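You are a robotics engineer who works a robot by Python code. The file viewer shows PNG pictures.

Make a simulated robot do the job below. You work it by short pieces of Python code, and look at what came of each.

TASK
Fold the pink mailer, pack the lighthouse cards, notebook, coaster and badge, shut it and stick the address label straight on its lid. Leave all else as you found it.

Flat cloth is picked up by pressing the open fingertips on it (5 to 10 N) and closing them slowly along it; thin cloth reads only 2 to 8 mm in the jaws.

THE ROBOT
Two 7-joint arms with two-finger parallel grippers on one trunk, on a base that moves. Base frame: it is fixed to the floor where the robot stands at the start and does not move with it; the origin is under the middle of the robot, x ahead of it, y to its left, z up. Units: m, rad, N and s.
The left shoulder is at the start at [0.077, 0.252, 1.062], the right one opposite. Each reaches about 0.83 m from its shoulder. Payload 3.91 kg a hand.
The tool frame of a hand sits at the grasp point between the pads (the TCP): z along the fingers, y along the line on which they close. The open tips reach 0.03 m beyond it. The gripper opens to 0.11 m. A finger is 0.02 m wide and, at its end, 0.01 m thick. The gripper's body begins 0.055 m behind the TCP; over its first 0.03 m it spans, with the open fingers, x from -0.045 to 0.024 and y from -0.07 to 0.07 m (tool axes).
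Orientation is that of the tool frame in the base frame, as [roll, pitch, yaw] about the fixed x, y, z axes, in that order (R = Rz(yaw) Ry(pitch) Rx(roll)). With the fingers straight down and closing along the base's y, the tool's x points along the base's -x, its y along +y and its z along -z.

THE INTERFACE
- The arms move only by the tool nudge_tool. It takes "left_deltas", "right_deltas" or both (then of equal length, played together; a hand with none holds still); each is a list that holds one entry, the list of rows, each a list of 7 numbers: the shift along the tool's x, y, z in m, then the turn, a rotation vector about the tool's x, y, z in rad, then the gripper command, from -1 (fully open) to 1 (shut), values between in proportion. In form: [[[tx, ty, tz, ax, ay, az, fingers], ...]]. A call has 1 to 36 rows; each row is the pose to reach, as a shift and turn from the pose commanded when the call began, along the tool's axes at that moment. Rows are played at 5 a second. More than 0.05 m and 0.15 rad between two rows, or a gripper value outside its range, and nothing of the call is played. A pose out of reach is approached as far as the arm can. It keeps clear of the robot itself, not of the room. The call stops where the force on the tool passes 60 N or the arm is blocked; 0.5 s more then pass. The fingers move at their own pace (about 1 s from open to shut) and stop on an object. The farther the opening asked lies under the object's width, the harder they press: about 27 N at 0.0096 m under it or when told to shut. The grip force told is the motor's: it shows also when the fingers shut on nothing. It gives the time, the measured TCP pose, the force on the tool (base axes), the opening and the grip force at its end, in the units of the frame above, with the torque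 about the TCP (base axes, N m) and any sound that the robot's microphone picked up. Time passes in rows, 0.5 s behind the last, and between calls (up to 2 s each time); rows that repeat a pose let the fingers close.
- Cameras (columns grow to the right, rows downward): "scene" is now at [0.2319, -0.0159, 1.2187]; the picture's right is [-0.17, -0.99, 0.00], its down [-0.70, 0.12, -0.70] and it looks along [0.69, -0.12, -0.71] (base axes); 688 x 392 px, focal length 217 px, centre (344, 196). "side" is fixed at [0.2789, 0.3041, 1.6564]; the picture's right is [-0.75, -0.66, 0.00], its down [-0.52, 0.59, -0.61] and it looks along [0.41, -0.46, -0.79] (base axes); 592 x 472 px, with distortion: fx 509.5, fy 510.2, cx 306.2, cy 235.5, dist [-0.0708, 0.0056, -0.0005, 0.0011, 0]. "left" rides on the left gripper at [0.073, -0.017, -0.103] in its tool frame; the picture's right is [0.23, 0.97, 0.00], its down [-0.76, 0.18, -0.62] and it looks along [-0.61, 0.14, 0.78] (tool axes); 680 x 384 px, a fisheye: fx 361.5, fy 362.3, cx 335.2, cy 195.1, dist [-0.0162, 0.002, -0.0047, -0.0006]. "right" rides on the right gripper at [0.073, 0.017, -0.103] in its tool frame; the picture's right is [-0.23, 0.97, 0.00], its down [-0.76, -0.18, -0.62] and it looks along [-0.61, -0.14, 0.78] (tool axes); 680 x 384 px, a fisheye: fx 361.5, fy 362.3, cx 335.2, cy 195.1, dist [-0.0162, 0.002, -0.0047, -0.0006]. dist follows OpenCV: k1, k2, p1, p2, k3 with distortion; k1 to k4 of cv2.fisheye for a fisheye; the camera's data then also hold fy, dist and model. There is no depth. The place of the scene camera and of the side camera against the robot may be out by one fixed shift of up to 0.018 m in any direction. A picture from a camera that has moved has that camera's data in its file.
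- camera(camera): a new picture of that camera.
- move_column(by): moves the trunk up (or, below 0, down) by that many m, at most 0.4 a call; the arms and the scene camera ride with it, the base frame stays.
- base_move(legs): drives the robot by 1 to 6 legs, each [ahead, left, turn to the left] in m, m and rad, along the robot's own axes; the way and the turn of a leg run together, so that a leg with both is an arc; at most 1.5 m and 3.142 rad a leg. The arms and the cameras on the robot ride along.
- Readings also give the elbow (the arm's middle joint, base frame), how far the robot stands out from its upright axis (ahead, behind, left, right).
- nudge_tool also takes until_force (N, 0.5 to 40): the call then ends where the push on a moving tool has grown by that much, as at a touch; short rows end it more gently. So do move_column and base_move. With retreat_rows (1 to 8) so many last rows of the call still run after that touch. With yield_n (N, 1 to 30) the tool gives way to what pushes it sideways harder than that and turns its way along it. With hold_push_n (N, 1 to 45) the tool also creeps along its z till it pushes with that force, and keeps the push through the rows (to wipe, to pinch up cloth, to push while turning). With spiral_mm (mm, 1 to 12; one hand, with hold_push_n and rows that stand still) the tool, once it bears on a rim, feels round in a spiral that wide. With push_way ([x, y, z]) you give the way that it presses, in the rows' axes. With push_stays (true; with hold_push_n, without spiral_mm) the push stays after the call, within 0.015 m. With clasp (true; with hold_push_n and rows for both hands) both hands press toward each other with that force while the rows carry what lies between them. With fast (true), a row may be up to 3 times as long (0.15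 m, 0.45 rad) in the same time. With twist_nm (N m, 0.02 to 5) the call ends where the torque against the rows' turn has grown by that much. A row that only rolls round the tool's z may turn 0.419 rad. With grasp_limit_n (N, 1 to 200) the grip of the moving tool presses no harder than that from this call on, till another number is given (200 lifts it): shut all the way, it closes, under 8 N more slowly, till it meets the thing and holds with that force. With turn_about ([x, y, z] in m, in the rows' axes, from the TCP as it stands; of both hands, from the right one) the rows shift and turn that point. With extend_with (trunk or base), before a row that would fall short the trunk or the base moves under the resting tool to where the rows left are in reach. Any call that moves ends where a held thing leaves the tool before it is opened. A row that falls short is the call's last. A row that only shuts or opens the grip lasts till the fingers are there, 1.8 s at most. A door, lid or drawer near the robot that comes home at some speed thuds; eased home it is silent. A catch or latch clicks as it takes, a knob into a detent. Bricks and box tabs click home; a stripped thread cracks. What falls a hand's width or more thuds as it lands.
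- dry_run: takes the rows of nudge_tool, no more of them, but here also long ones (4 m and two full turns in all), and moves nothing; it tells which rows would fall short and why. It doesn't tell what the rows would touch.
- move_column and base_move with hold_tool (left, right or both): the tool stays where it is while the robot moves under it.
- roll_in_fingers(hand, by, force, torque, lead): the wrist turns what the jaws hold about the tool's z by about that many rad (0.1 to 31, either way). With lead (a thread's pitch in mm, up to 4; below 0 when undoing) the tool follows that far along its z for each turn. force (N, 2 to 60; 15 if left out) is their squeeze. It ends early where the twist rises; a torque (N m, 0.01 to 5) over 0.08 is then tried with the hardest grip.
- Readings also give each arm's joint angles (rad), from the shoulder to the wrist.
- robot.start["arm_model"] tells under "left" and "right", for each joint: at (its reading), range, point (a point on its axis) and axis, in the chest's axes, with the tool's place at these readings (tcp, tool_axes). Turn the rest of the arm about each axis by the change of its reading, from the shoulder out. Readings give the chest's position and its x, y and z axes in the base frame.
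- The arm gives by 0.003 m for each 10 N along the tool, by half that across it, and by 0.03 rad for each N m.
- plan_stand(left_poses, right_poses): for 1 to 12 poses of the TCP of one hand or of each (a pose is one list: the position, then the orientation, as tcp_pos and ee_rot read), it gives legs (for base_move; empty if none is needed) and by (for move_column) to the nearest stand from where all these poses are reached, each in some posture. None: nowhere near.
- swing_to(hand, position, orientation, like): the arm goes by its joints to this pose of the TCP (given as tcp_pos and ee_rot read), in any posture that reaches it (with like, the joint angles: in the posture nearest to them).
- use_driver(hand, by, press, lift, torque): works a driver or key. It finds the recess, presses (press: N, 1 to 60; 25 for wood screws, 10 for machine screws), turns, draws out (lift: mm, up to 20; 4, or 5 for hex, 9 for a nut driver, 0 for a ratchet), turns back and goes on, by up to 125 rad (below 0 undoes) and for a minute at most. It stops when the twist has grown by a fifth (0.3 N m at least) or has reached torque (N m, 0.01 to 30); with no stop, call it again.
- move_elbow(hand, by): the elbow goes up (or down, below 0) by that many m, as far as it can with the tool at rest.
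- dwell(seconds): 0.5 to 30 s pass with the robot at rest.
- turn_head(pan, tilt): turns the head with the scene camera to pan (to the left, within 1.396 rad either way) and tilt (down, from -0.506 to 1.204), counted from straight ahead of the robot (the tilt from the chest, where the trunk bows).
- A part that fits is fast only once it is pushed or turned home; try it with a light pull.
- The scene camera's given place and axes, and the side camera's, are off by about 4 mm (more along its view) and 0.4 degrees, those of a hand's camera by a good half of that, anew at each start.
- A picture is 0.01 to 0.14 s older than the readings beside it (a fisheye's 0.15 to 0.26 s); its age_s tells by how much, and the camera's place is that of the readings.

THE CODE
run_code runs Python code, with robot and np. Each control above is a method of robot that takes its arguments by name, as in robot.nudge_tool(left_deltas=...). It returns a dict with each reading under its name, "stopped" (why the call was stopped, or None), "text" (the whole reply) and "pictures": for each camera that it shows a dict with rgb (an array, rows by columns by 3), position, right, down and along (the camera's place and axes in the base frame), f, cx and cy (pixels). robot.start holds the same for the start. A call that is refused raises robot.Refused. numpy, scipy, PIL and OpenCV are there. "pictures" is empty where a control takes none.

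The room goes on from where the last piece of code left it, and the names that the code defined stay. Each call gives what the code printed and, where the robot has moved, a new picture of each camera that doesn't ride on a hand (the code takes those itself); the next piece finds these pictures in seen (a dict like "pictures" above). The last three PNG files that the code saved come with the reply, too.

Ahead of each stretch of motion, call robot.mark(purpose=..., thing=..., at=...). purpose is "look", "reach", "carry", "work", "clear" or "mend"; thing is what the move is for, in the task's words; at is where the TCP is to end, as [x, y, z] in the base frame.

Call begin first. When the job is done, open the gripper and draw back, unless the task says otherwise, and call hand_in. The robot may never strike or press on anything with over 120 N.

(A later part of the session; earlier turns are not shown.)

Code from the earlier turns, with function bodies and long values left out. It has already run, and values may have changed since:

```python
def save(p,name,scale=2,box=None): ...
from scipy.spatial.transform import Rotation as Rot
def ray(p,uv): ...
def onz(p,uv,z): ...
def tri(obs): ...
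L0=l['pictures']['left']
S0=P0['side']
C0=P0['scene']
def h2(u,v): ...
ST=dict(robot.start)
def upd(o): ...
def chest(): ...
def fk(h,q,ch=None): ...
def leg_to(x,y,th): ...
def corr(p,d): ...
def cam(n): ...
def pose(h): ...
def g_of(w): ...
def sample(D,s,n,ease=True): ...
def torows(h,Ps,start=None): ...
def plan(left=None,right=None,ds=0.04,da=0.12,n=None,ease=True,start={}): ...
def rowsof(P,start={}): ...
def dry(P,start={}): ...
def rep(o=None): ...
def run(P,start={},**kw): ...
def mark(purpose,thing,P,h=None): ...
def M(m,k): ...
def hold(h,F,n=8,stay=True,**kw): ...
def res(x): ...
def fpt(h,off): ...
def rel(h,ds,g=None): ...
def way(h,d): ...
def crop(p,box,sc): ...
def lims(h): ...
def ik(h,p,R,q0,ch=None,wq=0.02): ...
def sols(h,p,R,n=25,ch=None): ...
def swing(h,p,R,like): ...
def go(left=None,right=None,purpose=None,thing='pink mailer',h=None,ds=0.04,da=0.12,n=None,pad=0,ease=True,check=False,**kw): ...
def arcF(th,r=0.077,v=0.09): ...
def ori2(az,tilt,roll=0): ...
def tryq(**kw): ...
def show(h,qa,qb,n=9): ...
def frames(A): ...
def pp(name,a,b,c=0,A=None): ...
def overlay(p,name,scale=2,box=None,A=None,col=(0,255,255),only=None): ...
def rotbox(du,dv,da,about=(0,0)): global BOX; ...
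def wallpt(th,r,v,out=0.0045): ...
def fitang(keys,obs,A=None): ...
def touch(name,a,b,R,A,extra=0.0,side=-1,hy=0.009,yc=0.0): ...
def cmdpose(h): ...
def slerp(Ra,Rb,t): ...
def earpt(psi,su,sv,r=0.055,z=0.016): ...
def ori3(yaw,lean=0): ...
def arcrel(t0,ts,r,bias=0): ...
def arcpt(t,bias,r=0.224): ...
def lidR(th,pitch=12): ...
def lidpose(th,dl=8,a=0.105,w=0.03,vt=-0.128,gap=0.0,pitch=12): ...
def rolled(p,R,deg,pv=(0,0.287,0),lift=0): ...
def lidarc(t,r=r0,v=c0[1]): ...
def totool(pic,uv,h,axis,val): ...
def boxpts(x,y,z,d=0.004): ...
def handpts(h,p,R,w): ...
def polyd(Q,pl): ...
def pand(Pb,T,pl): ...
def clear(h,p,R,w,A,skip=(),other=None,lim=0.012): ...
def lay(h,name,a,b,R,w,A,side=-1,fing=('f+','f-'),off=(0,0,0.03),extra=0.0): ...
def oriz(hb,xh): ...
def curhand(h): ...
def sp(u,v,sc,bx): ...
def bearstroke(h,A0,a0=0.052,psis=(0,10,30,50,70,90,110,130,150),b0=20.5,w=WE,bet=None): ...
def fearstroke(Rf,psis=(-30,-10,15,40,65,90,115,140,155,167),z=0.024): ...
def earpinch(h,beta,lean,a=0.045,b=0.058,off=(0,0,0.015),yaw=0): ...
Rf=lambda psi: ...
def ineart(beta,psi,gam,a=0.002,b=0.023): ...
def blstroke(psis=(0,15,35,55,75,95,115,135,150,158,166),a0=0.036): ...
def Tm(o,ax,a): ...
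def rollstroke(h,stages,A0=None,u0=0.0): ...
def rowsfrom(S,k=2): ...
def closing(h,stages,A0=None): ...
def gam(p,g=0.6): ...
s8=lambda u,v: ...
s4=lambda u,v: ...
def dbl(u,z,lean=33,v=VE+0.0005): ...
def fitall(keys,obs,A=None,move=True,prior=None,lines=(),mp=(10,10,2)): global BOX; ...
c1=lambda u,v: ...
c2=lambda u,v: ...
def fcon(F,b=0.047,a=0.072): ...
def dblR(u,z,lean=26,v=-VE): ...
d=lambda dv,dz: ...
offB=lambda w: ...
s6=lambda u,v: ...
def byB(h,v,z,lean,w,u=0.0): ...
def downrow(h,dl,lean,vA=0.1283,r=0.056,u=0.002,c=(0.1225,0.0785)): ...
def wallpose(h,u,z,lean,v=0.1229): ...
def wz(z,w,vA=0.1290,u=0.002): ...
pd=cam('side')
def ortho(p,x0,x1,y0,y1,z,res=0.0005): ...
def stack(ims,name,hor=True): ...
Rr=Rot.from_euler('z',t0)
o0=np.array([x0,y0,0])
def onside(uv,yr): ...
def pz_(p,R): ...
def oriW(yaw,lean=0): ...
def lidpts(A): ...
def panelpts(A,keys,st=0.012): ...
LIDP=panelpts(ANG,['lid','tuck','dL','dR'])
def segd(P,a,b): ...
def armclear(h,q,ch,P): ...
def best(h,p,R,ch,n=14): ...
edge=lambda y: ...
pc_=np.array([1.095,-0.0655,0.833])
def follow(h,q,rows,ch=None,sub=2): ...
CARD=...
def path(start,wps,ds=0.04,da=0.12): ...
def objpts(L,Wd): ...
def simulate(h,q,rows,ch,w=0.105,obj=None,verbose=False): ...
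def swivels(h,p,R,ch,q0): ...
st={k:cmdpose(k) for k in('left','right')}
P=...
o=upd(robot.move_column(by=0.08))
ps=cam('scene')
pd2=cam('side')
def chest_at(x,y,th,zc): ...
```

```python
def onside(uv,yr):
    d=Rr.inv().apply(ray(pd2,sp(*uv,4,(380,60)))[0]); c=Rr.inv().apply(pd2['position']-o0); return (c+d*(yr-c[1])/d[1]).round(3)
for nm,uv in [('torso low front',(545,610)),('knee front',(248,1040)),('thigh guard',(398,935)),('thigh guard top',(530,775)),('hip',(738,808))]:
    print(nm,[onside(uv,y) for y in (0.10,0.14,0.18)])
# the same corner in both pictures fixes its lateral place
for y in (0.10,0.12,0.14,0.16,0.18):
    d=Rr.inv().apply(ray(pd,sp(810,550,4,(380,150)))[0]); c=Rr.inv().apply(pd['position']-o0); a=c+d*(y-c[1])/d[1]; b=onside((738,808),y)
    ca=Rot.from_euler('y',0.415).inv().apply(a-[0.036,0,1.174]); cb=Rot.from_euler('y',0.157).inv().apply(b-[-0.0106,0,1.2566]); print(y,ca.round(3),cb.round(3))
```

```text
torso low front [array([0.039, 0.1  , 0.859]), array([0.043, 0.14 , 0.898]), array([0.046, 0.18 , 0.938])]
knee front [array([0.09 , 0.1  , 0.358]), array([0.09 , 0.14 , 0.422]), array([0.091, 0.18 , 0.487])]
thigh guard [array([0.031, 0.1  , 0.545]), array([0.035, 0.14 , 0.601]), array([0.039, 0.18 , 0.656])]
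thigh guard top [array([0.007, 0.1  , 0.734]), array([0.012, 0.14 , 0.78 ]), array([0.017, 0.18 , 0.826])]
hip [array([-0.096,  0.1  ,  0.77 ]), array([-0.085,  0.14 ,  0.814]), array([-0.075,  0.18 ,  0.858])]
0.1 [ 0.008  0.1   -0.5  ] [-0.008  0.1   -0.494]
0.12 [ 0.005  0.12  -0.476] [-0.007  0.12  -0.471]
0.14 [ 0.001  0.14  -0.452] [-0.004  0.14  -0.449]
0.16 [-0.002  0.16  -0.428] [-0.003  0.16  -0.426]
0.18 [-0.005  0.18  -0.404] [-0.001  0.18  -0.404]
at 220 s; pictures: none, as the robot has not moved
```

```python
SL=(0.415,-0.10,0.5)
def carry(p,R,a,b):
    "pose fixed to the robot, from stand a to stand b"
    Q=Rot.from_euler('z',b[2]-a[2]); return np.array([b[0],b[1],0])+Q.apply(np.array(p)-[a[0],a[1],0]),Q*R
S_=tuple(ST['robot x, y, heading'])
pT,RT=carry([0.93,-0.25,1.195],oriW(6.8,28),SL,S_); print(pT)
pLt,RLt=carry([0.28,0.33,1.02],oriW(10,15),(0,0,0),S_); print(pLt)
wR=[(pose('right')[0]+[-0.005,-0.05,0.06],pose('right')[1],g_of(0.06)),(np.array([0.80,-0.82,1.11]),slerp(pose('right')[1],RT,0.6),-1.0),(pT,RT,-1.0)]
wL=[(pose('left')[0]+[-0.03,0.07,0.04],pose('left')[1],g_of(0.05)),(pLt,RLt,g_of(0.075))]
P=plan(wL,wR,start={k:cmdpose(k) for k in('left','right')}); print(len(P['right']))
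qR,wst=simulate('right',ST['right_joint angles'],P['right'],chest(),0.1); print(qR.round(2),fk('right',qR)[2][3].round(2),wst)
qL,wst=simulate('left',ST['left_joint angles'],P['left'],chest(),0.06); print(qL.round(2),fk('left',qL)[2][3].round(2),wst)
dry(P,{k:cmdpose(k) for k in('left','right')})
chH=chest_at(*SL,1.2566); chM=chest_at(*SL,1.174)
# the walk
for f in np.linspace(0,1,6):
    s=tuple(np.array(S_)+(np.array(SL)-S_)*f); ch=chest_at(*s,1.2566); print(round(f,1),[round(armclear(h,q,ch,Pp),3) for h,q in(('right',qR),('left',qL)) for Pp in(CARD,LIDP)],fk('right',qR,ch)[0].round(2),fk('left',qL,ch)[0].round(2))
# reach
p0=np.array([0.93,-0.25,1.195]); rows=path((p0,oriW(6.8,28)),[([1.04,-0.14,1.13],oriW(6.8,20)),([1.08,-0.085,1.04],oriW(6.8,10))])
q,wst=simulate('right',qR,rows,chH,0.11); print(q.round(2),fk('right',q,chH)[2][3].round(2),wst)
for f in np.linspace(0,1,6)[1:]:
    ch=chest_at(*SL,1.2566-0.0826*f); q,wst=simulate('right',q,[(rows[-1][0]-[0,0,0.0826*f],rows[-1][1])],ch,0.11)
print(q.round(2),fk('right',q,chM)[2][3].round(2),wst)
rows=path((rows[-1][0]-[0,0,0.0826],rows[-1][1]),[(pc_+[0,0,0.06],oriW(6.8)),(pc_,oriW(6.8))])
q,wst=simulate('right',q,rows,chM,0.11); print(q.round(2),fk('right',q,chM)[2][3].round(2),wst)
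```

```text
[ 0.8471 -0.8684  1.195 ]
[ 0.5815 -0.2039  1.02  ]
9
[ 1.39  1.29 -0.79  2.28  1.31 -1.84  1.21] [ 0.64 -1.11  1.24] {'arm/card': (0.554, 0), 'arm/lid': (0.108, 0), 'hand/card': (0.504, 0), 'hand/lid': (0.07, 0), 'hand/walls': (0.049, 0), 'jl': (0.02, 2), 'err': (-0.007, 4)}
[ 0.84  1.41 -0.84  2.49  1.19 -1.5   1.21] [ 0.32 -0.01  1.21] {'arm/card': (0.295, 6), 'arm/lid': (0.115, 0), 'hand/card': (0.231, 3), 'hand/lid': (0.076, 0), 'hand/walls': (0.031, 0), 'jl': (0.02, 4), 'err': (-0.015, 7)}
left hand would fall short: row 6, 7, 8, 9 (row 6: joint 4 at its end (1 is at the shoulder); short by 0.031 m and 0.052 rad; the last pose is in reach with the trunk moved by -0.25 m; with extend_with the robot looks for a place from which the rows are in reach)
right hand would fall short: row 4, 5, 6 (row 4: joint 4 at its end (1 is at the shoulder); short by 0.023 m and 0.035 rad; another posture of the arm reaches the last pose; with extend_with the robot looks for a place from which the rows are in reach)
0.0 [np.float64(0.746), np.float64(0.267), np.float64(0.308), np.float64(0.245)] [ 0.85 -0.87  1.2 ] [ 0.59 -0.2   1.02]
0.2 [np.float64(0.631), np.float64(0.184), np.float64(0.306), np.float64(0.316)] [ 0.87 -0.75  1.2 ] [ 0.58 -0.09  1.02]
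0.4 [np.float64(0.519), np.float64(0.141), np.float64(0.309), np.float64(0.402)] [ 0.88 -0.62  1.2 ] [0.56 0.02 1.02]
0.6 [np.float64(0.41), np.float64(0.136), np.float64(0.312), np.float64(0.494)] [ 0.9 -0.5  1.2] [0.55 0.12 1.02]
0.8 [np.float64(0.311), np.float64(0.108), np.float64(0.315), np.float64(0.59)] [ 0.92 -0.38  1.2 ] [0.53 0.23 1.02]
1.0 [np.float64(0.23), np.float64(0.076), np.float64(0.322), np.float64(0.667)] [ 0.93 -0.25  1.2 ] [0.51 0.33 1.02]
[ 1.4   0.62 -1.05  1.26  1.07 -1.67  0.89] [ 0.87 -0.33  1.17] {'arm/card': (0.101, 7), 'arm/lid': (0.027, 5), 'hand/card': (0.067, 7), 'hand/lid': (0.182, 0), 'hand/walls': (0.336, 0), 'jl': (0.159, 0), 'err': (-0.0, 7)}
[ 1.55  0.71 -0.96  1.51  1.06 -1.76  0.99] [ 0.9  -0.35  1.07] {'arm/card': (0.043, 0), 'arm/lid': (0.013, 0), 'hand/card': (0.031, 0), 'hand/lid': (0.288, 0), 'hand/walls': (0.377, 0), 'jl': (0.247, 0), 'err': (-0.0, 0)}
[ 1.47  0.53 -1.02  1.09  1.06 -1.59  0.81] [ 0.89 -0.3   1.03] {'arm/card': (0.033, 2), 'arm/lid': (0.008, 3), 'hand/card': (0.05, 0), 'hand/lid': (0.303, 0), 'hand/walls': (0.381, 3), 'jl': (0.271, 0), 'err': (-0.0, 3)}
at 220 s; pictures: scene, side
```

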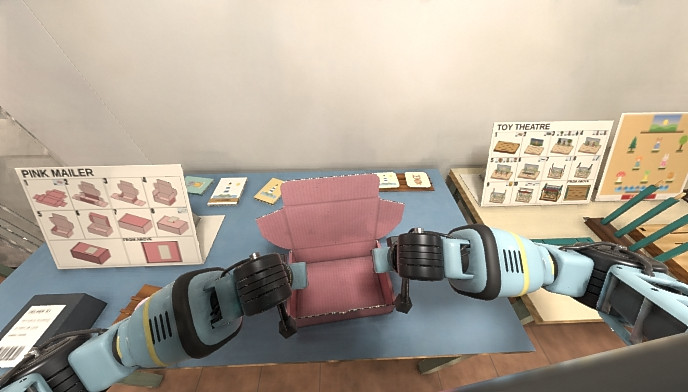

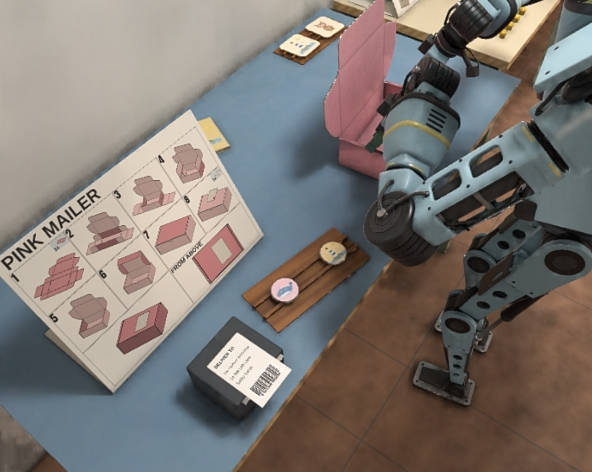

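```python
p0=np.array([0.95,-0.25,1.195])
pT,RT=carry(p0,oriW(6.8,26),SL,S_)
pLt,RLt=carry([0.32,0.33,1.0],oriW(5,8),(0,0,0),S_)
wR=[(np.array([0.795,-0.735,0.985]),oriW(5,18),g_of(0.06)),(np.array([0.85,-0.83,1.09]),oriW(-3,18),-1.0),(pT,RT,-1.0)]
wL=[(pose('left')[0]+[-0.03,0.08,0.04],oriW(15,18),g_of(0.05)),(pLt,RLt,g_of(0.075))]
st={k:cmdpose(k) for k in('left','right')}
P=plan(wL,wR,start=st); print(len(P['right']))
qR,wst=simulate('right',ST['right_joint angles'],P['right'],chest(),0.1); print(qR.round(2),fk('right',qR)[2][3].round(2),wst)
qL,wst=simulate('left',ST['left_joint angles'],P['left'],chest(),0.06); print(qL.round(2),fk('left',qL)[2][3].round(2),wst)
dry(P,st)
def reach_sim(qR):
    rows=path((p0,oriW(6.8,26)),[([1.05,-0.15,1.14],oriW(6.8,16)),([1.09,-0.075,1.03],oriW(6.8,2))])
    q,wst=simulate('right',qR,rows,chH,0.11); print('  a',q.round(2),fk('right',q,chH)[2][3].round(2),wst)
    for f in np.linspace(0,1,6)[1:]:
        ch=chest_at(*SL,1.2566-0.0826*f); q,wst=simulate('right',q,[(rows[-1][0]-[0,0,0.0826*f],rows[-1][1])],ch,0.11)
    print('  b',q.round(2),fk('right',q,chM)[2][3].round(2),wst)
    rows=path((rows[-1][0]-[0,0,0.0826],rows[-1][1]),[(pc_+[0,0,0.06],oriW(6.8)),(pc_,oriW(6.8))])
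    q,wst=simulate('right',q,rows,chM,0.11); print('  c',q.round(2),fk('right',q,chM)[2][3].round(2),wst); return q
for q in swivels('right',p0,oriW(6.8,26),chH,qR)[15:26:3]:
    print(fk('right',q,chH)[2][3].round(2),q.round(2)); reach_sim(q)
```

```text
9
[ 1.36  1.25 -0.75  2.19  1.3  -1.86  1.14] [ 0.65 -1.1   1.23] {'arm/card': (0.551, 0), 'arm/lid': (0.095, 0), 'hand/card': (0.508, 0), 'hand/lid': (0.048, 3), 'hand/walls': (0.043, 0), 'jl': (0.148, 8), 'err': (-0.0, 8)}
[ 0.71  1.25 -0.69  2.36  1.18 -1.62  1.04] [ 0.35 -0.02  1.16] {'arm/card': (0.268, 6), 'arm/lid': (0.109, 0), 'hand/card': (0.214, 5), 'hand/lid': (0.075, 0), 'hand/walls': (0.029, 0), 'jl': (0.131, 6), 'err': (-0.0, 8)}
every row is in reach
[ 0.8  -0.54  1.25] [ 1.54  1.29 -0.97  2.19  1.33 -1.79  1.17]
  a [ 1.49  0.52 -1.18  0.99  1.23 -1.66  0.79] [ 0.87 -0.3   1.19] {'arm/card': (0.103, 7), 'arm/lid': (0.051, 4), 'hand/card': (0.086, 7), 'hand/lid': (0.197, 0), 'hand/walls': (0.346, 0), 'jl': (0.214, 0), 'err': (-0.0, 7)}
  b [ 1.66  0.65 -1.09  1.3   1.21 -1.74  0.93] [ 0.91 -0.32  1.09] {'arm/card': (0.053, 0), 'arm/lid': (0.032, 0), 'hand/card': (0.059, 0), 'hand/lid': (0.313, 0), 'hand/walls': (0.389, 0), 'jl': (0.269, 0), 'err': (-0.0, 0)}
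  c [ 1.53  0.56 -1.14  1.09  1.15 -1.54  0.84] [ 0.9  -0.3   1.05] {'arm/card': (0.035, 1), 'arm/lid': (0.016, 2), 'hand/card': (0.07, 0), 'hand/lid': (0.318, 0), 'hand/walls': (0.381, 2), 'jl': (0.329, 0), 'err': (-0.0, 2)}
[ 0.79 -0.54  1.27] [ 1.83  1.33 -1.3   2.19  1.38 -1.7   1.19]
  a [ 1.61  0.55 -1.43  0.99  1.42 -1.55  0.81] [ 0.88 -0.3   1.22] {'arm/card': (0.115, 7), 'arm/lid': (0.082, 5), 'hand/card': (0.086, 7), 'hand/lid': (0.197, 0), 'hand/walls': (0.346, 0), 'jl': (0.32, 0), 'err': (-0.0, 7)}
  b [ 1.81  0.69 -1.35  1.3   1.38 -1.61  0.96] [ 0.91 -0.33  1.12] {'arm/card': (0.062, 0), 'arm/lid': (0.032, 0), 'hand/card': (0.059, 0), 'hand/lid': (0.313, 0), 'hand/walls': (0.389, 0), 'jl': (0.394, 0), 'err': (-0.0, 0)}
  c [ 1.65  0.59 -1.4   1.09  1.33 -1.43  0.87] [ 0.9  -0.3   1.07] {'arm/card': (0.038, 2), 'arm/lid': (0.035, 2), 'hand/card': (0.07, 0), 'hand/lid': (0.318, 0), 'hand/walls': (0.381, 2), 'jl': (0.448, 0), 'err': (-0.0, 2)}
[ 0.78 -0.55  1.29] [ 2.12  1.34 -1.63  2.19  1.41 -1.63  1.2 ]
  a [ 1.72  0.55 -1.69  0.99  1.61 -1.45  0.82] [ 0.88 -0.3   1.25] {'arm/card': (0.124, 6), 'arm/lid': (0.111, 6), 'hand/card': (0.086, 7), 'hand/lid': (0.197, 0), 'hand/walls': (0.346, 0), 'jl': (0.416, 0), 'err': (-0.0, 7)}
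  b [ 1.96  0.71 -1.62  1.3   1.54 -1.48  0.97] [ 0.92 -0.33  1.16] {'arm/card': (0.07, 0), 'arm/lid': (0.043, 0), 'hand/card': (0.059, 0), 'hand/lid': (0.313, 0), 'hand/walls': (0.389, 0), 'jl': (0.523, 0), 'err': (-0.0, 0)}
  c [ 1.78  0.6  -1.66  1.09  1.51 -1.31  0.89] [ 0.91 -0.3   1.1 ] {'arm/card': (0.038, 2), 'arm/lid': (0.047, 0), 'hand/card': (0.07, 0), 'hand/lid': (0.318, 0), 'hand/walls': (0.381, 2), 'jl': (0.573, 0), 'err': (-0.0, 2)}
[ 0.78 -0.55  1.31] [ 2.42  1.32 -1.96  2.19  1.44 -1.55  1.21]
  a [ 1.83  0.53 -1.92  0.99  1.79 -1.35  0.81] [ 0.88 -0.3   1.27] {'arm/card': (0.124, 6), 'arm/lid': (0.136, 7), 'hand/card': (0.086, 7), 'hand/lid': (0.197, 0), 'hand/walls': (0.346, 0), 'jl': (0.44, 0), 'err': (-0.0, 7)}
  b [ 2.11  0.68 -1.88  1.3   1.7  -1.36  0.97] [ 0.91 -0.33  1.19] {'arm/card': (0.076, 0), 'arm/lid': (0.06, 0), 'hand/card': (0.059, 0), 'hand/lid': (0.313, 0), 'hand/walls': (0.389, 0), 'jl': (0.647, 0), 'err': (-0.0, 0)}
  c [ 1.9   0.57 -1.9   1.09  1.68 -1.2   0.89] [ 0.92 -0.29  1.13] {'arm/card': (0.037, 2), 'arm/lid': (0.062, 0), 'hand/card': (0.07, 0), 'hand/lid': (0.318, 0), 'hand/walls': (0.381, 2), 'jl': (0.664, 2), 'err': (-0.0, 2)}
at 220 s; pictures: scene, side
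```

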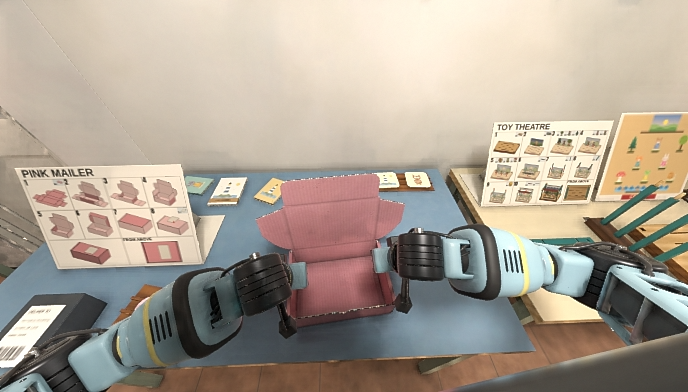

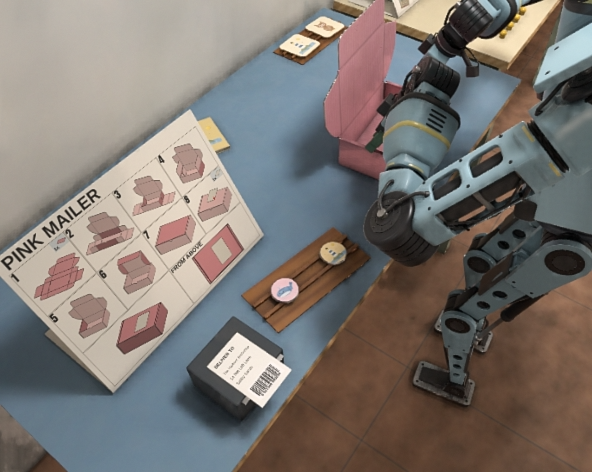

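```python
robot.mark(purpose='reach',thing='lighthouse cards',at=[float(x) for x in p0])
o=run(P,st)
lg=leg_to(*SL); print(lg)
o=upd(robot.base_move(legs=[lg])); rep(o)
print(ST['robot x, y, heading'],ST['right_elbow'],ST['right_tcp_pos'],ST['left_tcp_pos'])
pr=cam('right'); save(pr,'r.png',2)
```

```text
> left joints allow a turn about the tool's z of: [4.014, -2.094]
  > right joints allow a turn about the tool's z of: [1.745, -4.189]
  > stops so far: 1, the hardest at 65 N
l tcp [-0.0526  0.3641  0.1969] tip [-0.0482  0.3644  0.1672] F [ 0.   0.1 -0.2] T [-0.02 -0.01  0.03] w 0.0745 q [ 0.68  1.25 -0.66  2.36  1.18 -1.61  1.03]
r tcp [ 0.0523 -0.3473  0.3937] tip [ 0.0648 -0.3517  0.3668] F [-0.9  0.3 -0.2] T [-0.02 -0.02 -0.01] w 0.1098 q [ 1.35  1.23 -0.74  2.19  1.29 -1.88  1.15]
[0.20320465903174595, 0.4493097584278126, 0.26]
  > stops so far: 1, the hardest at 65 N
l tcp [-0.0238  0.9123  0.1977] tip [-0.0198  0.9137  0.168 ] F [-0.3  1.1  0.9] T [-0.01  0.   -0.02] w 0.0745 q [ 0.68  1.25 -0.66  2.36  1.17 -1.61  1.04]
r tcp [0.2578 0.2517 0.3934] tip [0.2709 0.2505 0.3665] F [ 0.2 -0.1  0.1] T [-0.02 -0.01  0.04] w 0.1098 q [ 1.35  1.23 -0.74  2.19  1.29 -1.88  1.15]
[0.4154, -0.0965, 0.496] [0.8021, -0.5179, 1.2271] [0.9461, -0.2408, 1.1967] [0.5362, 0.3488, 1.001]
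at 228 s; pictures: scene, side, r.png
```

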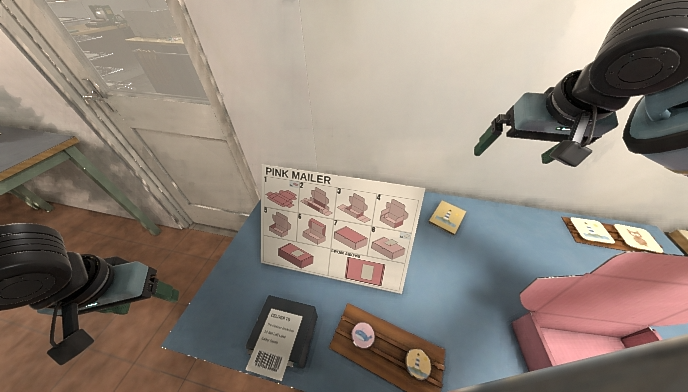

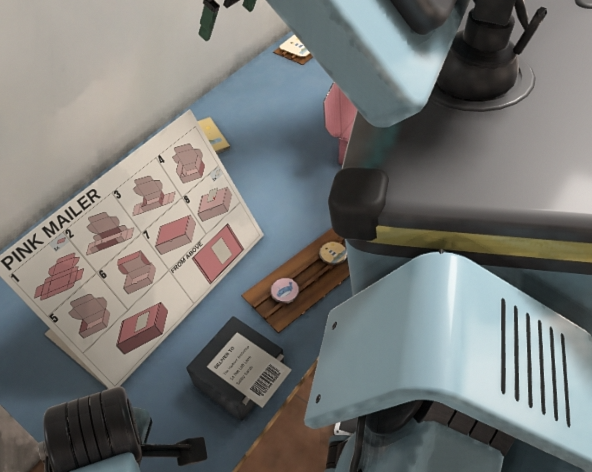

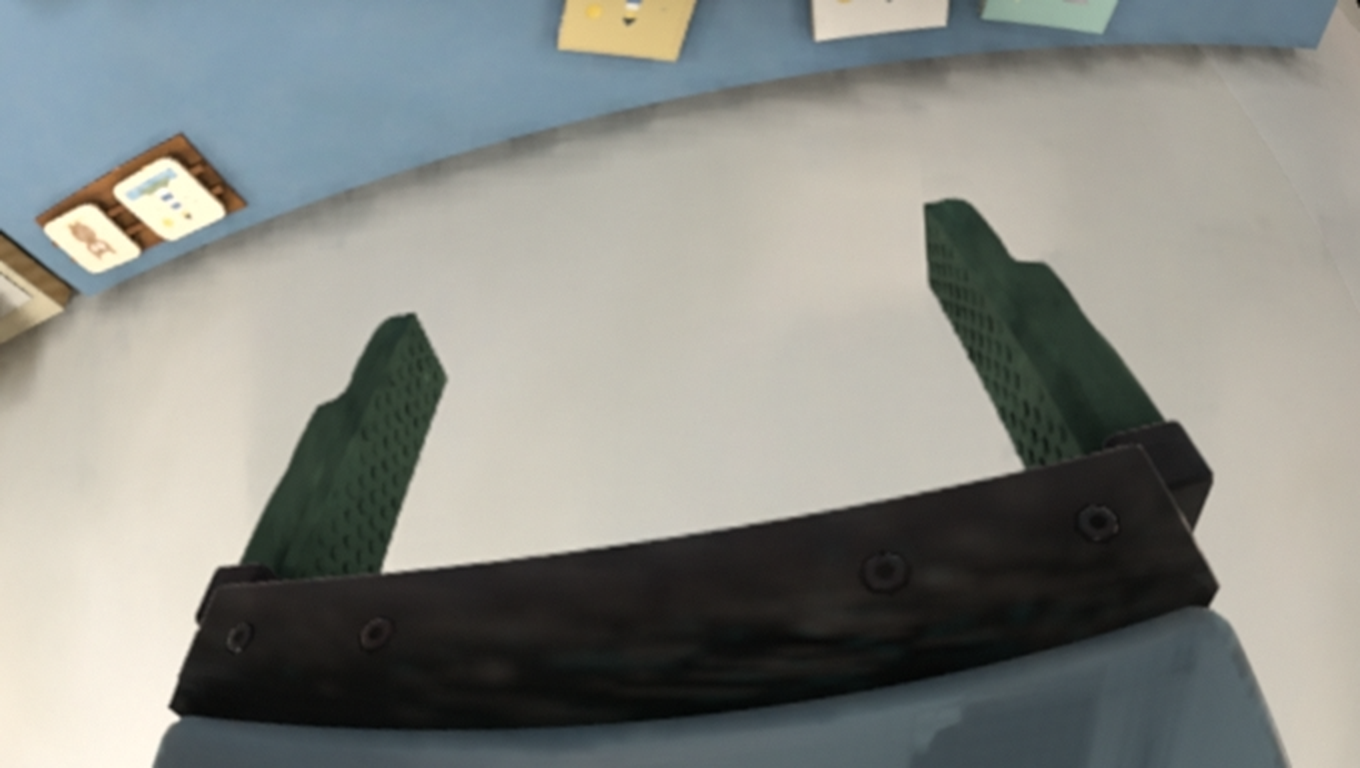

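```python
CL=cam('scene'); RLa=pr; SLs=cam('side'); PSH=ps
save(CL,'s.png',6,(240,150,470,392))
print(tri([(CL,(424.5,187.5)),(pd,(191.3,109.5))]))
robot.mark(purpose='reach',thing='lighthouse cards',at=[1.09,-0.075,1.03])
o=upd(robot.move_elbow(hand='right',by=0.07)); rep(o); print(ST['right_elbow'],fk('right',ST['right_joint angles'])[2][3])
p0=pose('right')[0]; SLr=tuple(ST['robot x, y, heading']); chH=chest(); chM=chest_at(*SLr,1.174); SL=SLr
q=reach_sim(ST['right_joint angles'])
```

```text
(array([ 0.9227, -0.1057,  1.0707]), [0.0002, 0.0002])
  > stops so far: 1, the hardest at 65 N
l tcp [-0.0253  0.9114  0.1966] tip [-0.0213  0.9129  0.1669] F [ 0.4  0.8 -0.3] T [ 0.02 -0.01 -0.01] w 0.0745 q [ 0.67  1.24 -0.67  2.35  1.17 -1.61  1.03]
r tcp [0.2579 0.2502 0.3932] tip [0.271  0.2492 0.3662] F [ 0.9 -0.6  0.2] T [ 0.02 -0.04 -0.02] w 0.1098 q [ 2.05  1.32 -1.57  2.18  1.4  -1.64  1.2 ]
[0.779, -0.5414, 1.2937] [ 0.7791 -0.54    1.2951]
  a [ 1.68  0.54 -1.64  0.95  1.58 -1.46  0.79] [ 0.87 -0.3   1.25] {'arm/card': (0.122, 7), 'arm/lid': (0.111, 5), 'hand/card': (0.086, 7), 'hand/lid': (0.199, 0), 'hand/walls': (0.347, 0), 'jl': (0.412, 0), 'err': (-0.0, 7)}
  b [ 1.93  0.71 -1.57  1.3   1.51 -1.51  0.97] [ 0.91 -0.33  1.15] {'arm/card': (0.069, 0), 'arm/lid': (0.041, 0), 'hand/card': (0.059, 0), 'hand/lid': (0.313, 0), 'hand/walls': (0.389, 0), 'jl': (0.499, 0), 'err': (-0.0, 0)}
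  c [ 1.76  0.6  -1.61  1.09  1.48 -1.33  0.89] [ 0.91 -0.3   1.1 ] {'arm/card': (0.038, 2), 'arm/lid': (0.046, 0), 'hand/card': (0.07, 0), 'hand/lid': (0.318, 0), 'hand/walls': (0.381, 2), 'jl': (0.55, 0), 'err': (-0.0, 2)}
at 230 s; pictures: scene, side, s.png
```

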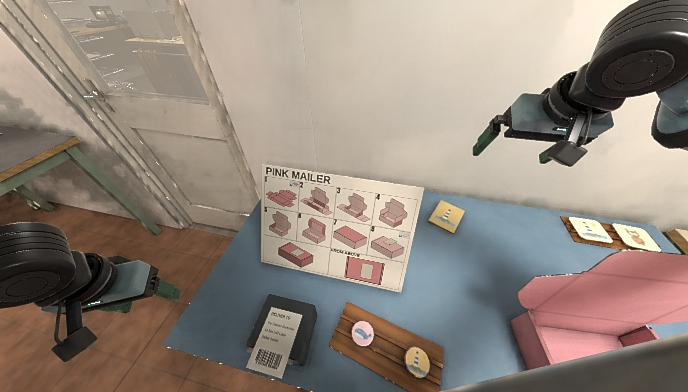

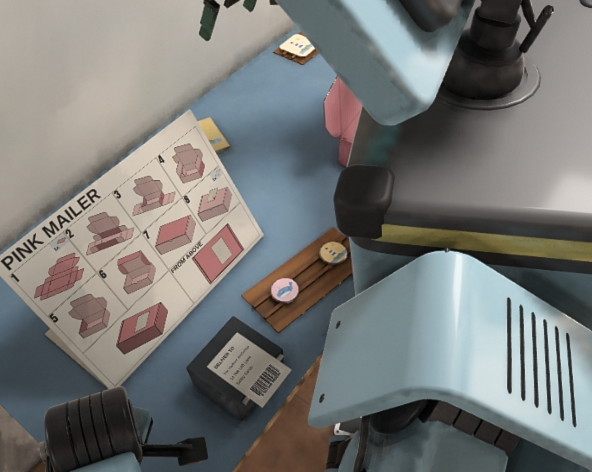

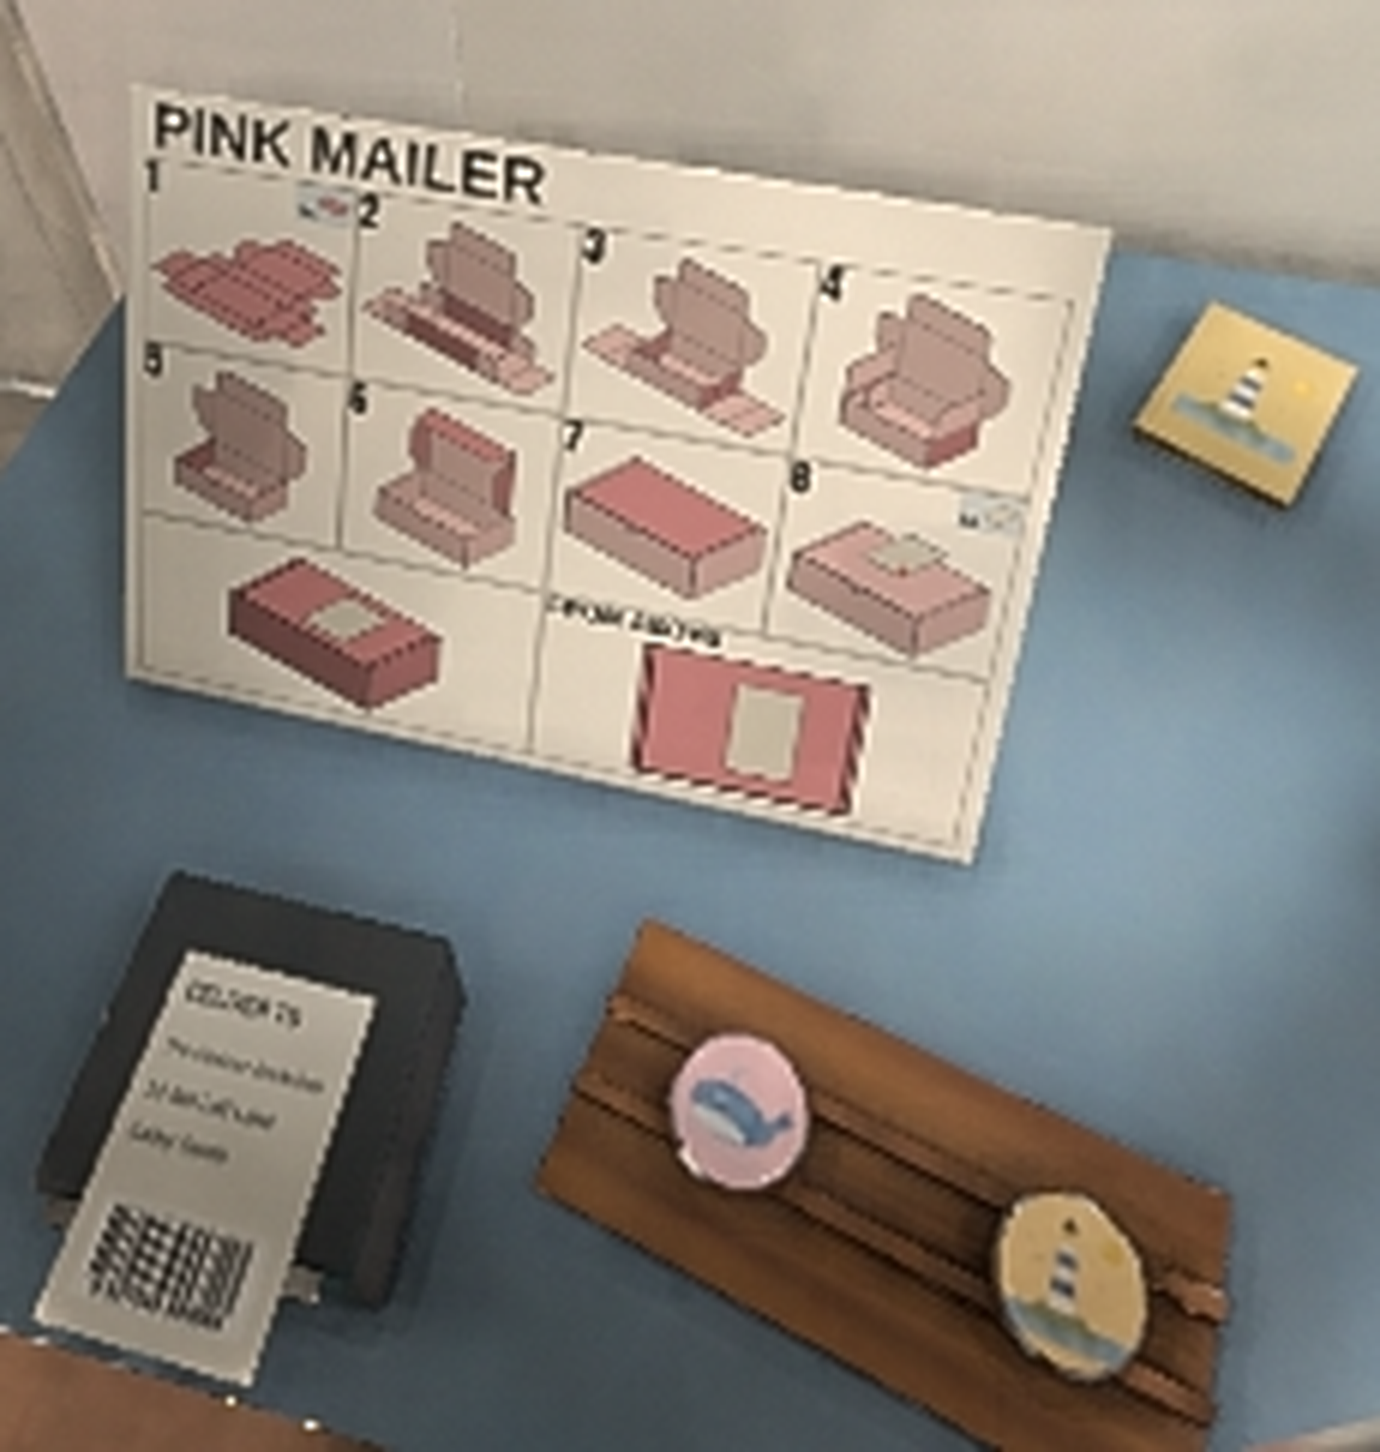

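```python
o=go(right=[([1.05,-0.15,1.14],oriW(6.8,16),-1.0),([1.09,-0.072,1.03],oriW(6.8,1),-1.0)],purpose='reach',thing='lighthouse cards')
RA=cam('right'); print(ST['right_elbow'],armclear('right',ST['right_joint angles'],chest(),CARD),armclear('right',ST['right_joint angles'],chest(),LIDP))
robot.mark(purpose='reach',thing='lighthouse cards',at=[1.09,-0.072,0.95])
o=upd(robot.move_column(by=-0.08)); rep(o)
RB_=cam('right'); print(ST['right_elbow'],ST['right_tcp_pos'],ST['left_tcp_pos'],armclear('right',ST['right_joint angles'],chest(),CARD),armclear('right',ST['right_joint angles'],chest(),LIDP))
save(RA,'a.png',2); save(RB_,'b.png',2)
```

```text
> right joints allow a turn about the tool's z of: [2.094, -3.665]
  > stops so far: 1, the hardest at 65 N
l tcp [-0.0246  0.9114  0.1979] tip [-0.0205  0.9129  0.1682] F [-0.2  0.7  0.9] T [-0.01  0.03 -0.02] w 0.0745 q [ 0.68  1.25 -0.66  2.36  1.18 -1.62  1.04]
r tcp [0.4324 0.3866 0.2276] tip [0.433  0.3865 0.1976] F [-0.7  0.1 -0.4] T [-0.04  0.02 -0.01] w 0.1098 q [ 1.71  0.54 -1.66  0.96  1.6  -1.47  0.79]
[0.8719, -0.2947, 1.2462] 0.12338632163551236 0.12201100307181492
  > stops so far: 1, the hardest at 65 N
l tcp [-0.0241  0.913   0.1185] tip [-0.0201  0.9145  0.0888] F [-0.9  0.4  0.2] T [-0.   -0.01  0.  ] w 0.0745 q [ 0.65  1.33 -0.39  2.51  1.19 -1.6   1.09]
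r tcp [0.4331 0.3862 0.1498] tip [0.4337 0.3861 0.1198] F [-0.1 -0.1 -0.8] T [-0.01  0.   -0.03] w 0.1098 q [ 1.57  0.6  -0.9   1.28  1.09 -1.84  0.87]
[0.8992, -0.3086, 1.0716] [1.0905, -0.0735, 0.9531] [0.5358, 0.3495, 0.9218] 0.04429754496777043 0.02953168478207434
at 233 s; pictures: scene, side, a.png, b.png
```

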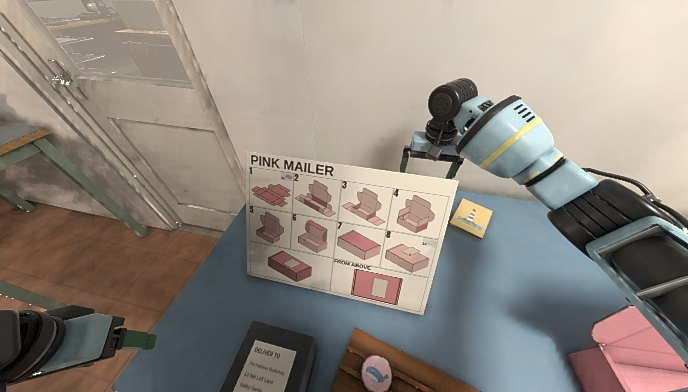

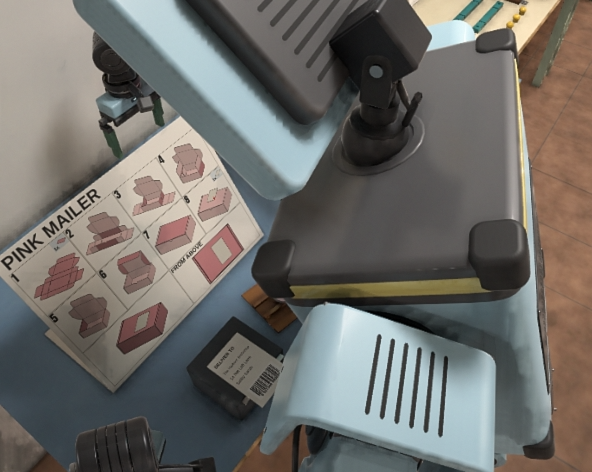

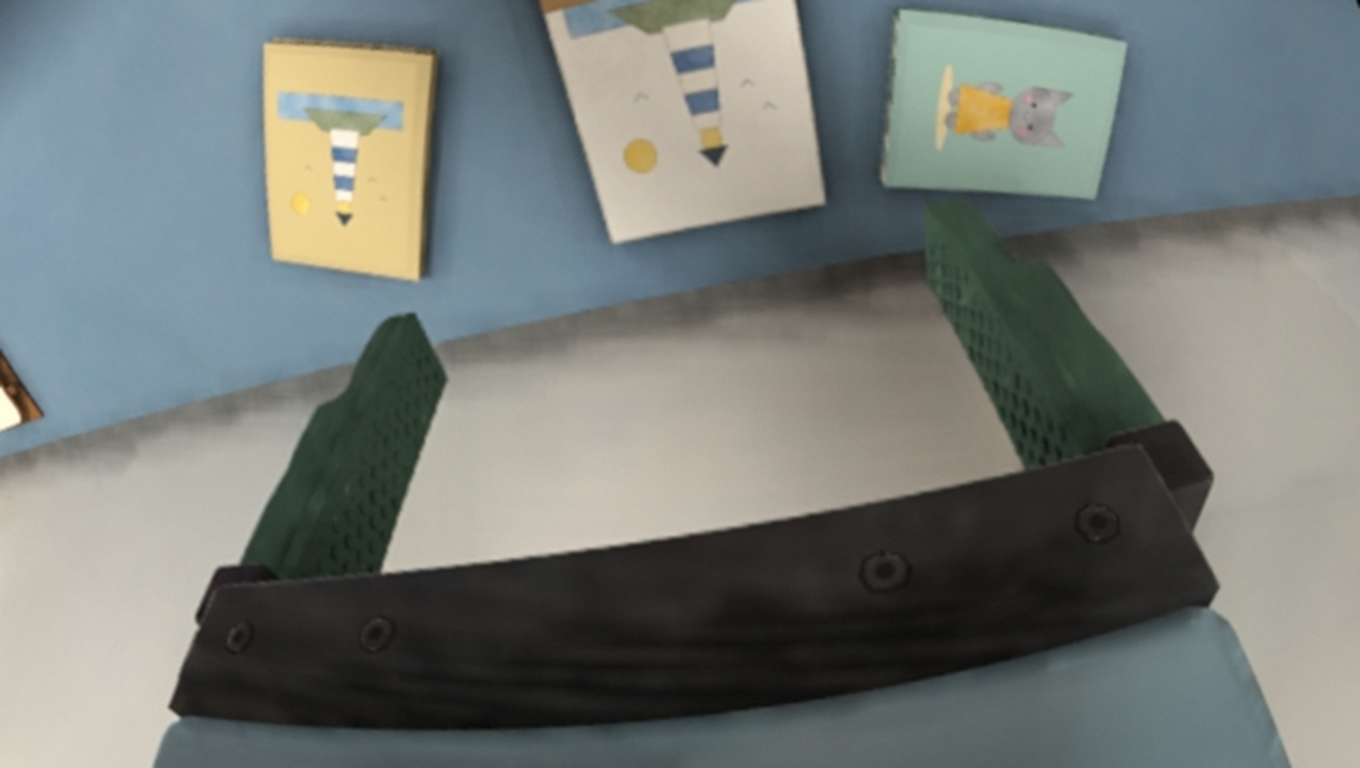

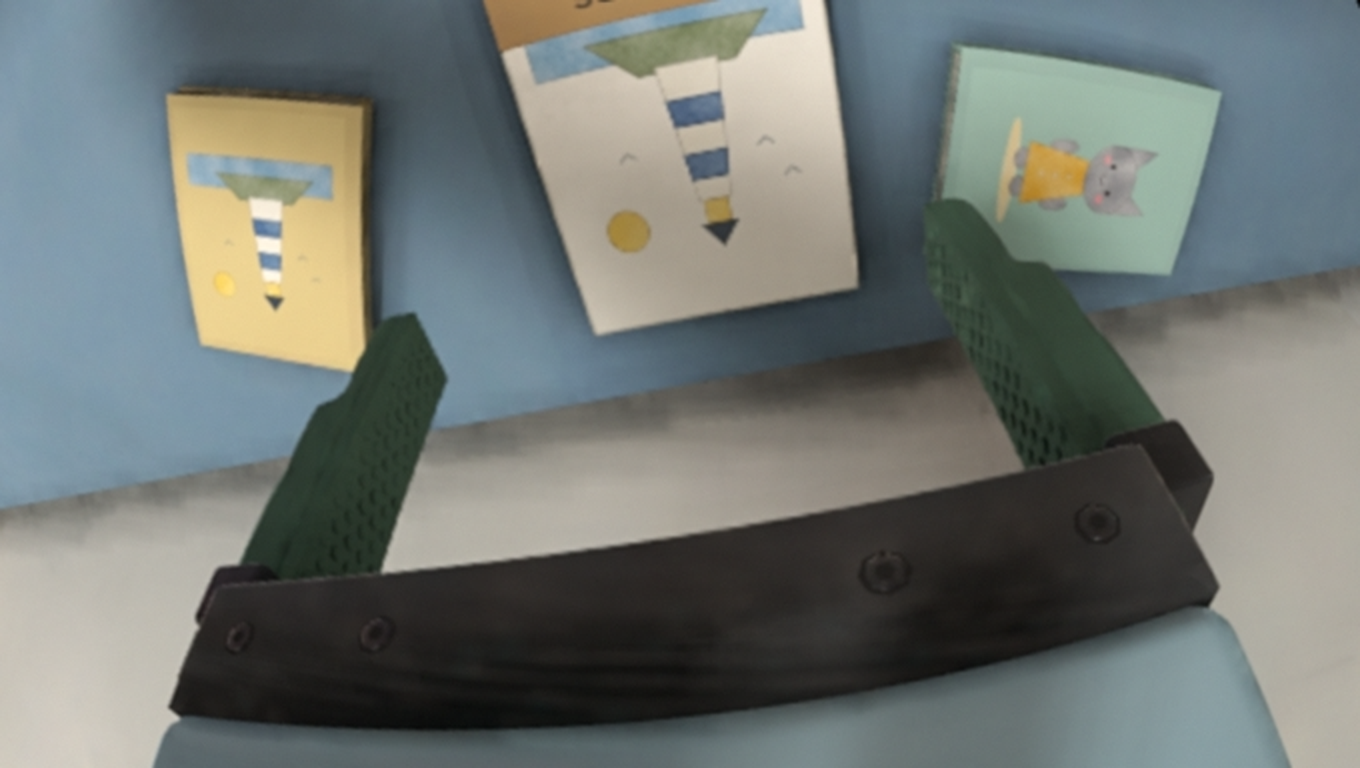

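```python
def edgefit(p,a,b,n=24,hw=5,ch=None):
    "sub-pixel edge points between pixels a and b"
    from scipy.ndimage import map_coordinates,gaussian_filter1d
    im=p['rgb'].astype(float); a=np.array(a,float); b=np.array(b,float); t=(b-a)/np.linalg.norm(b-a); nn=np.array([-t[1],t[0]]); s=np.arange(-hw,hw+0.01,0.25); out=[]
    for f in np.linspace(0.06,0.94,n):
        c=a+(b-a)*f; Q=c+s[:,None]*nn
        v=np.stack([map_coordinates(im[...,k],[Q[:,1],Q[:,0]],order=1) for k in range(3)],1)
        v=v@np.array(ch) if ch is not None else v.mean(1)
        g=np.abs(gaussian_filter1d(v,2,order=1)); i=g.argmax(); w=np.clip(g-0.5*g[i],0,None)*(np.abs(s-s[i])<2); out.append(c+nn*(w@s)/w.sum())
    return np.array(out)
def line3(p,a,b,z,**k):
    X=onz(p,edgefit(p,a,b,**k),z)[:,:2]; c=X.mean(0); d=np.linalg.svd(X-c)[2][0]; r=(X-c)@[-d[1],d[0]]; m=np.abs(r)<max(2*r.std(),1e-4); X=X[m]; c=X.mean(0); d=np.linalg.svd(X-c)[2][0]
    return c,d*np.sign(d@(X[-1]-X[0])),((X-c)@[-d[1],d[0]]).std()
def cross2(l1,l2): return l1[0]+l1[1]*np.linalg.solve(np.c_[l1[1],-l2[1]],l2[0]-l1[0])[0]
print(tri([(RA,h2(614,243)),(RB_,h2(596,335)),(RLa,h2(816,42))]),tri([(RA,h2(826,204)),(RB_,h2(859,287)),(RLa,h2(948,25))]))
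for z in (0.810,0.813,0.816):
  for p,e in [(RA,[((546,12),(614,243)),((797,2),(826,204)),((614,243),(826,204))]),(RB_,[((502,52),(596,335)),((828,2),(859,287)),((596,335),(859,287))])]:
    L=[line3(p,h2(*a),h2(*b),z,ch=[1,0,0]) for a,b in e]; A_,B_=cross2(L[0],L[2]),cross2(L[1],L[2]); print(z,A_.round(4),B_.round(4),round(np.linalg.norm(A_-B_),4),[round(np.degrees(np.arctan2(l[1][1],l[1][0])),1) for l in L],[round(l[2]*1000,2) for l in L])
for a,b in [((264,42),(167,95)),((434,55),(366,106)),((419,280),None),((273,258),(201,344))]:
    print(tri([(RA,h2(*a)),(RB_,h2(*b))]) if b else '',onz(RA,h2(*a),0.811))
print(tri([(RB_,h2(167,95)),(CL,sp(1288,497,6,(240,150)))]),tri([(RB_,h2(366,106)),(CL,sp(1136,422,6,(240,150)))]),tri([(RB_,h2(201,344)),(CL,sp(1359,369,6,(240,150)))]))
```

```text
(array([ 1.1748, -0.1106,  0.813 ]), [0.0017, 0.0016, 0.0002]) (array([ 1.164 , -0.003 ,  0.8113]), [0.0009, 0.0015, 0.0015])
0.81 [ 1.1764 -0.1103] [ 1.1651 -0.0027] 0.1082 [np.float64(5.9), np.float64(6.1), np.float64(96.0)] [np.float64(0.08), np.float64(0.1), np.float64(0.08)]
0.81 [ 1.1771 -0.1132] [ 1.1656 -0.0043] 0.1095 [np.float64(6.0), np.float64(6.1), np.float64(96.0)] [np.float64(0.08), np.float64(0.09), np.float64(0.09)]
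0.813 [ 1.1748 -0.1099] [ 1.1636 -0.0032] 0.1072 [np.float64(5.9), np.float64(6.1), np.float64(96.0)] [np.float64(0.08), np.float64(0.1), np.float64(0.08)]
0.813 [ 1.175  -0.1125] [ 1.1636 -0.005 ] 0.1082 [np.float64(6.0), np.float64(6.1), np.float64(96.0)] [np.float64(0.07), np.float64(0.09), np.float64(0.09)]
0.816 [ 1.1732 -0.1094] [ 1.1622 -0.0038] 0.1062 [np.float64(5.9), np.float64(6.1), np.float64(96.0)] [np.float64(0.08), np.float64(0.1), np.float64(0.08)]
0.816 [ 1.1729 -0.1119] [ 1.1617 -0.0057] 0.1068 [np.float64(6.0), np.float64(6.1), np.float64(96.0)] [np.float64(0.07), np.float64(0.09), np.float64(0.09)]
(array([ 1.0335, -0.2475,  0.8337]), [0.0003, 0.0003]) [[ 1.0356 -0.2616  0.811 ]]
(array([ 1.0608, -0.1693,  0.8317]), [0.0009, 0.0009]) [[ 1.0653 -0.1763  0.811 ]]
 [[ 1.1825 -0.2173  0.811 ]]
(array([ 1.1443, -0.2889,  0.8291]), [0.0009, 0.0009]) [[ 1.1533 -0.3021  0.811 ]]
(array([ 1.0343, -0.2618,  0.8137]), [0.0021, 0.0021]) (array([ 1.0645, -0.179 ,  0.8093]), [0.0013, 0.0013]) (array([ 1.1523, -0.3056,  0.8099]), [0.0028, 0.0028])
at 233 s; pictures: none, as the robot has not moved
```

```python
robot.mark(purpose='reach',thing='lighthouse cards',at=[1.095,-0.0675,0.853])
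o=upd(robot.move_elbow(hand='right',by=0.09)); print(ST['right_elbow'])
Rc_=oriW(6.0); pc1=np.array([1.095,-0.0675,0.853])
rows=path(pose('right'),[(pc1,Rc_)],ds=0.03); print(simulate('right',ST['right_joint angles'],rows,chest(),0.11))
o=go(right=[(pc1+[0,0,0.04],Rc_,-1.0),(pc1,Rc_,-1.0)],purpose='reach',thing='lighthouse cards',ds=0.025)
RC=cam('right'); print(ST['right_elbow'],ST['right_tcp_pos'],armclear('right',ST['right_joint angles'],chest(),CARD),armclear('right',ST['right_joint angles'],chest(),LIDP))
save(gam(RC),'r.png',2)
```

```text
[0.9116, -0.3291, 1.1539]
(array([ 1.8023,  0.628 , -1.6227,  1.1324,  1.5009, -1.3606,  0.9074]), {'arm/card': (0.04, 3), 'arm/lid': (0.046, 0), 'hand/card': (0.064, 0), 'hand/lid': (0.317, 0), 'hand/walls': (0.385, 3), 'jl': (0.528, 0), 'err': (-0.0, 3)})
  > right joints allow a turn about the tool's z of: [2.094, -3.84]
  > stops so far: 1, the hardest at 65 N
l tcp [-0.0236  0.9127  0.1174] tip [-0.0197  0.9141  0.0877] F [ 0.1 -0.2  0.5] T [0.02 0.01 0.  ] w 0.0745 q [ 0.65  1.33 -0.39  2.51  1.19 -1.6   1.09]
r tcp [0.4384 0.392  0.0492] tip [0.4384 0.392  0.0192] F [ 0.3  1.2 -0.2] T [-0.   -0.01  0.  ] w 0.1098 q [ 1.79  0.63 -1.61  1.13  1.49 -1.36  0.91]
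[0.9107, -0.3069, 1.111] [1.0945, -0.0667, 0.8525] 0.03839128310622386 0.049690520316185954
at 236 s; pictures: scene, side, r.png
```

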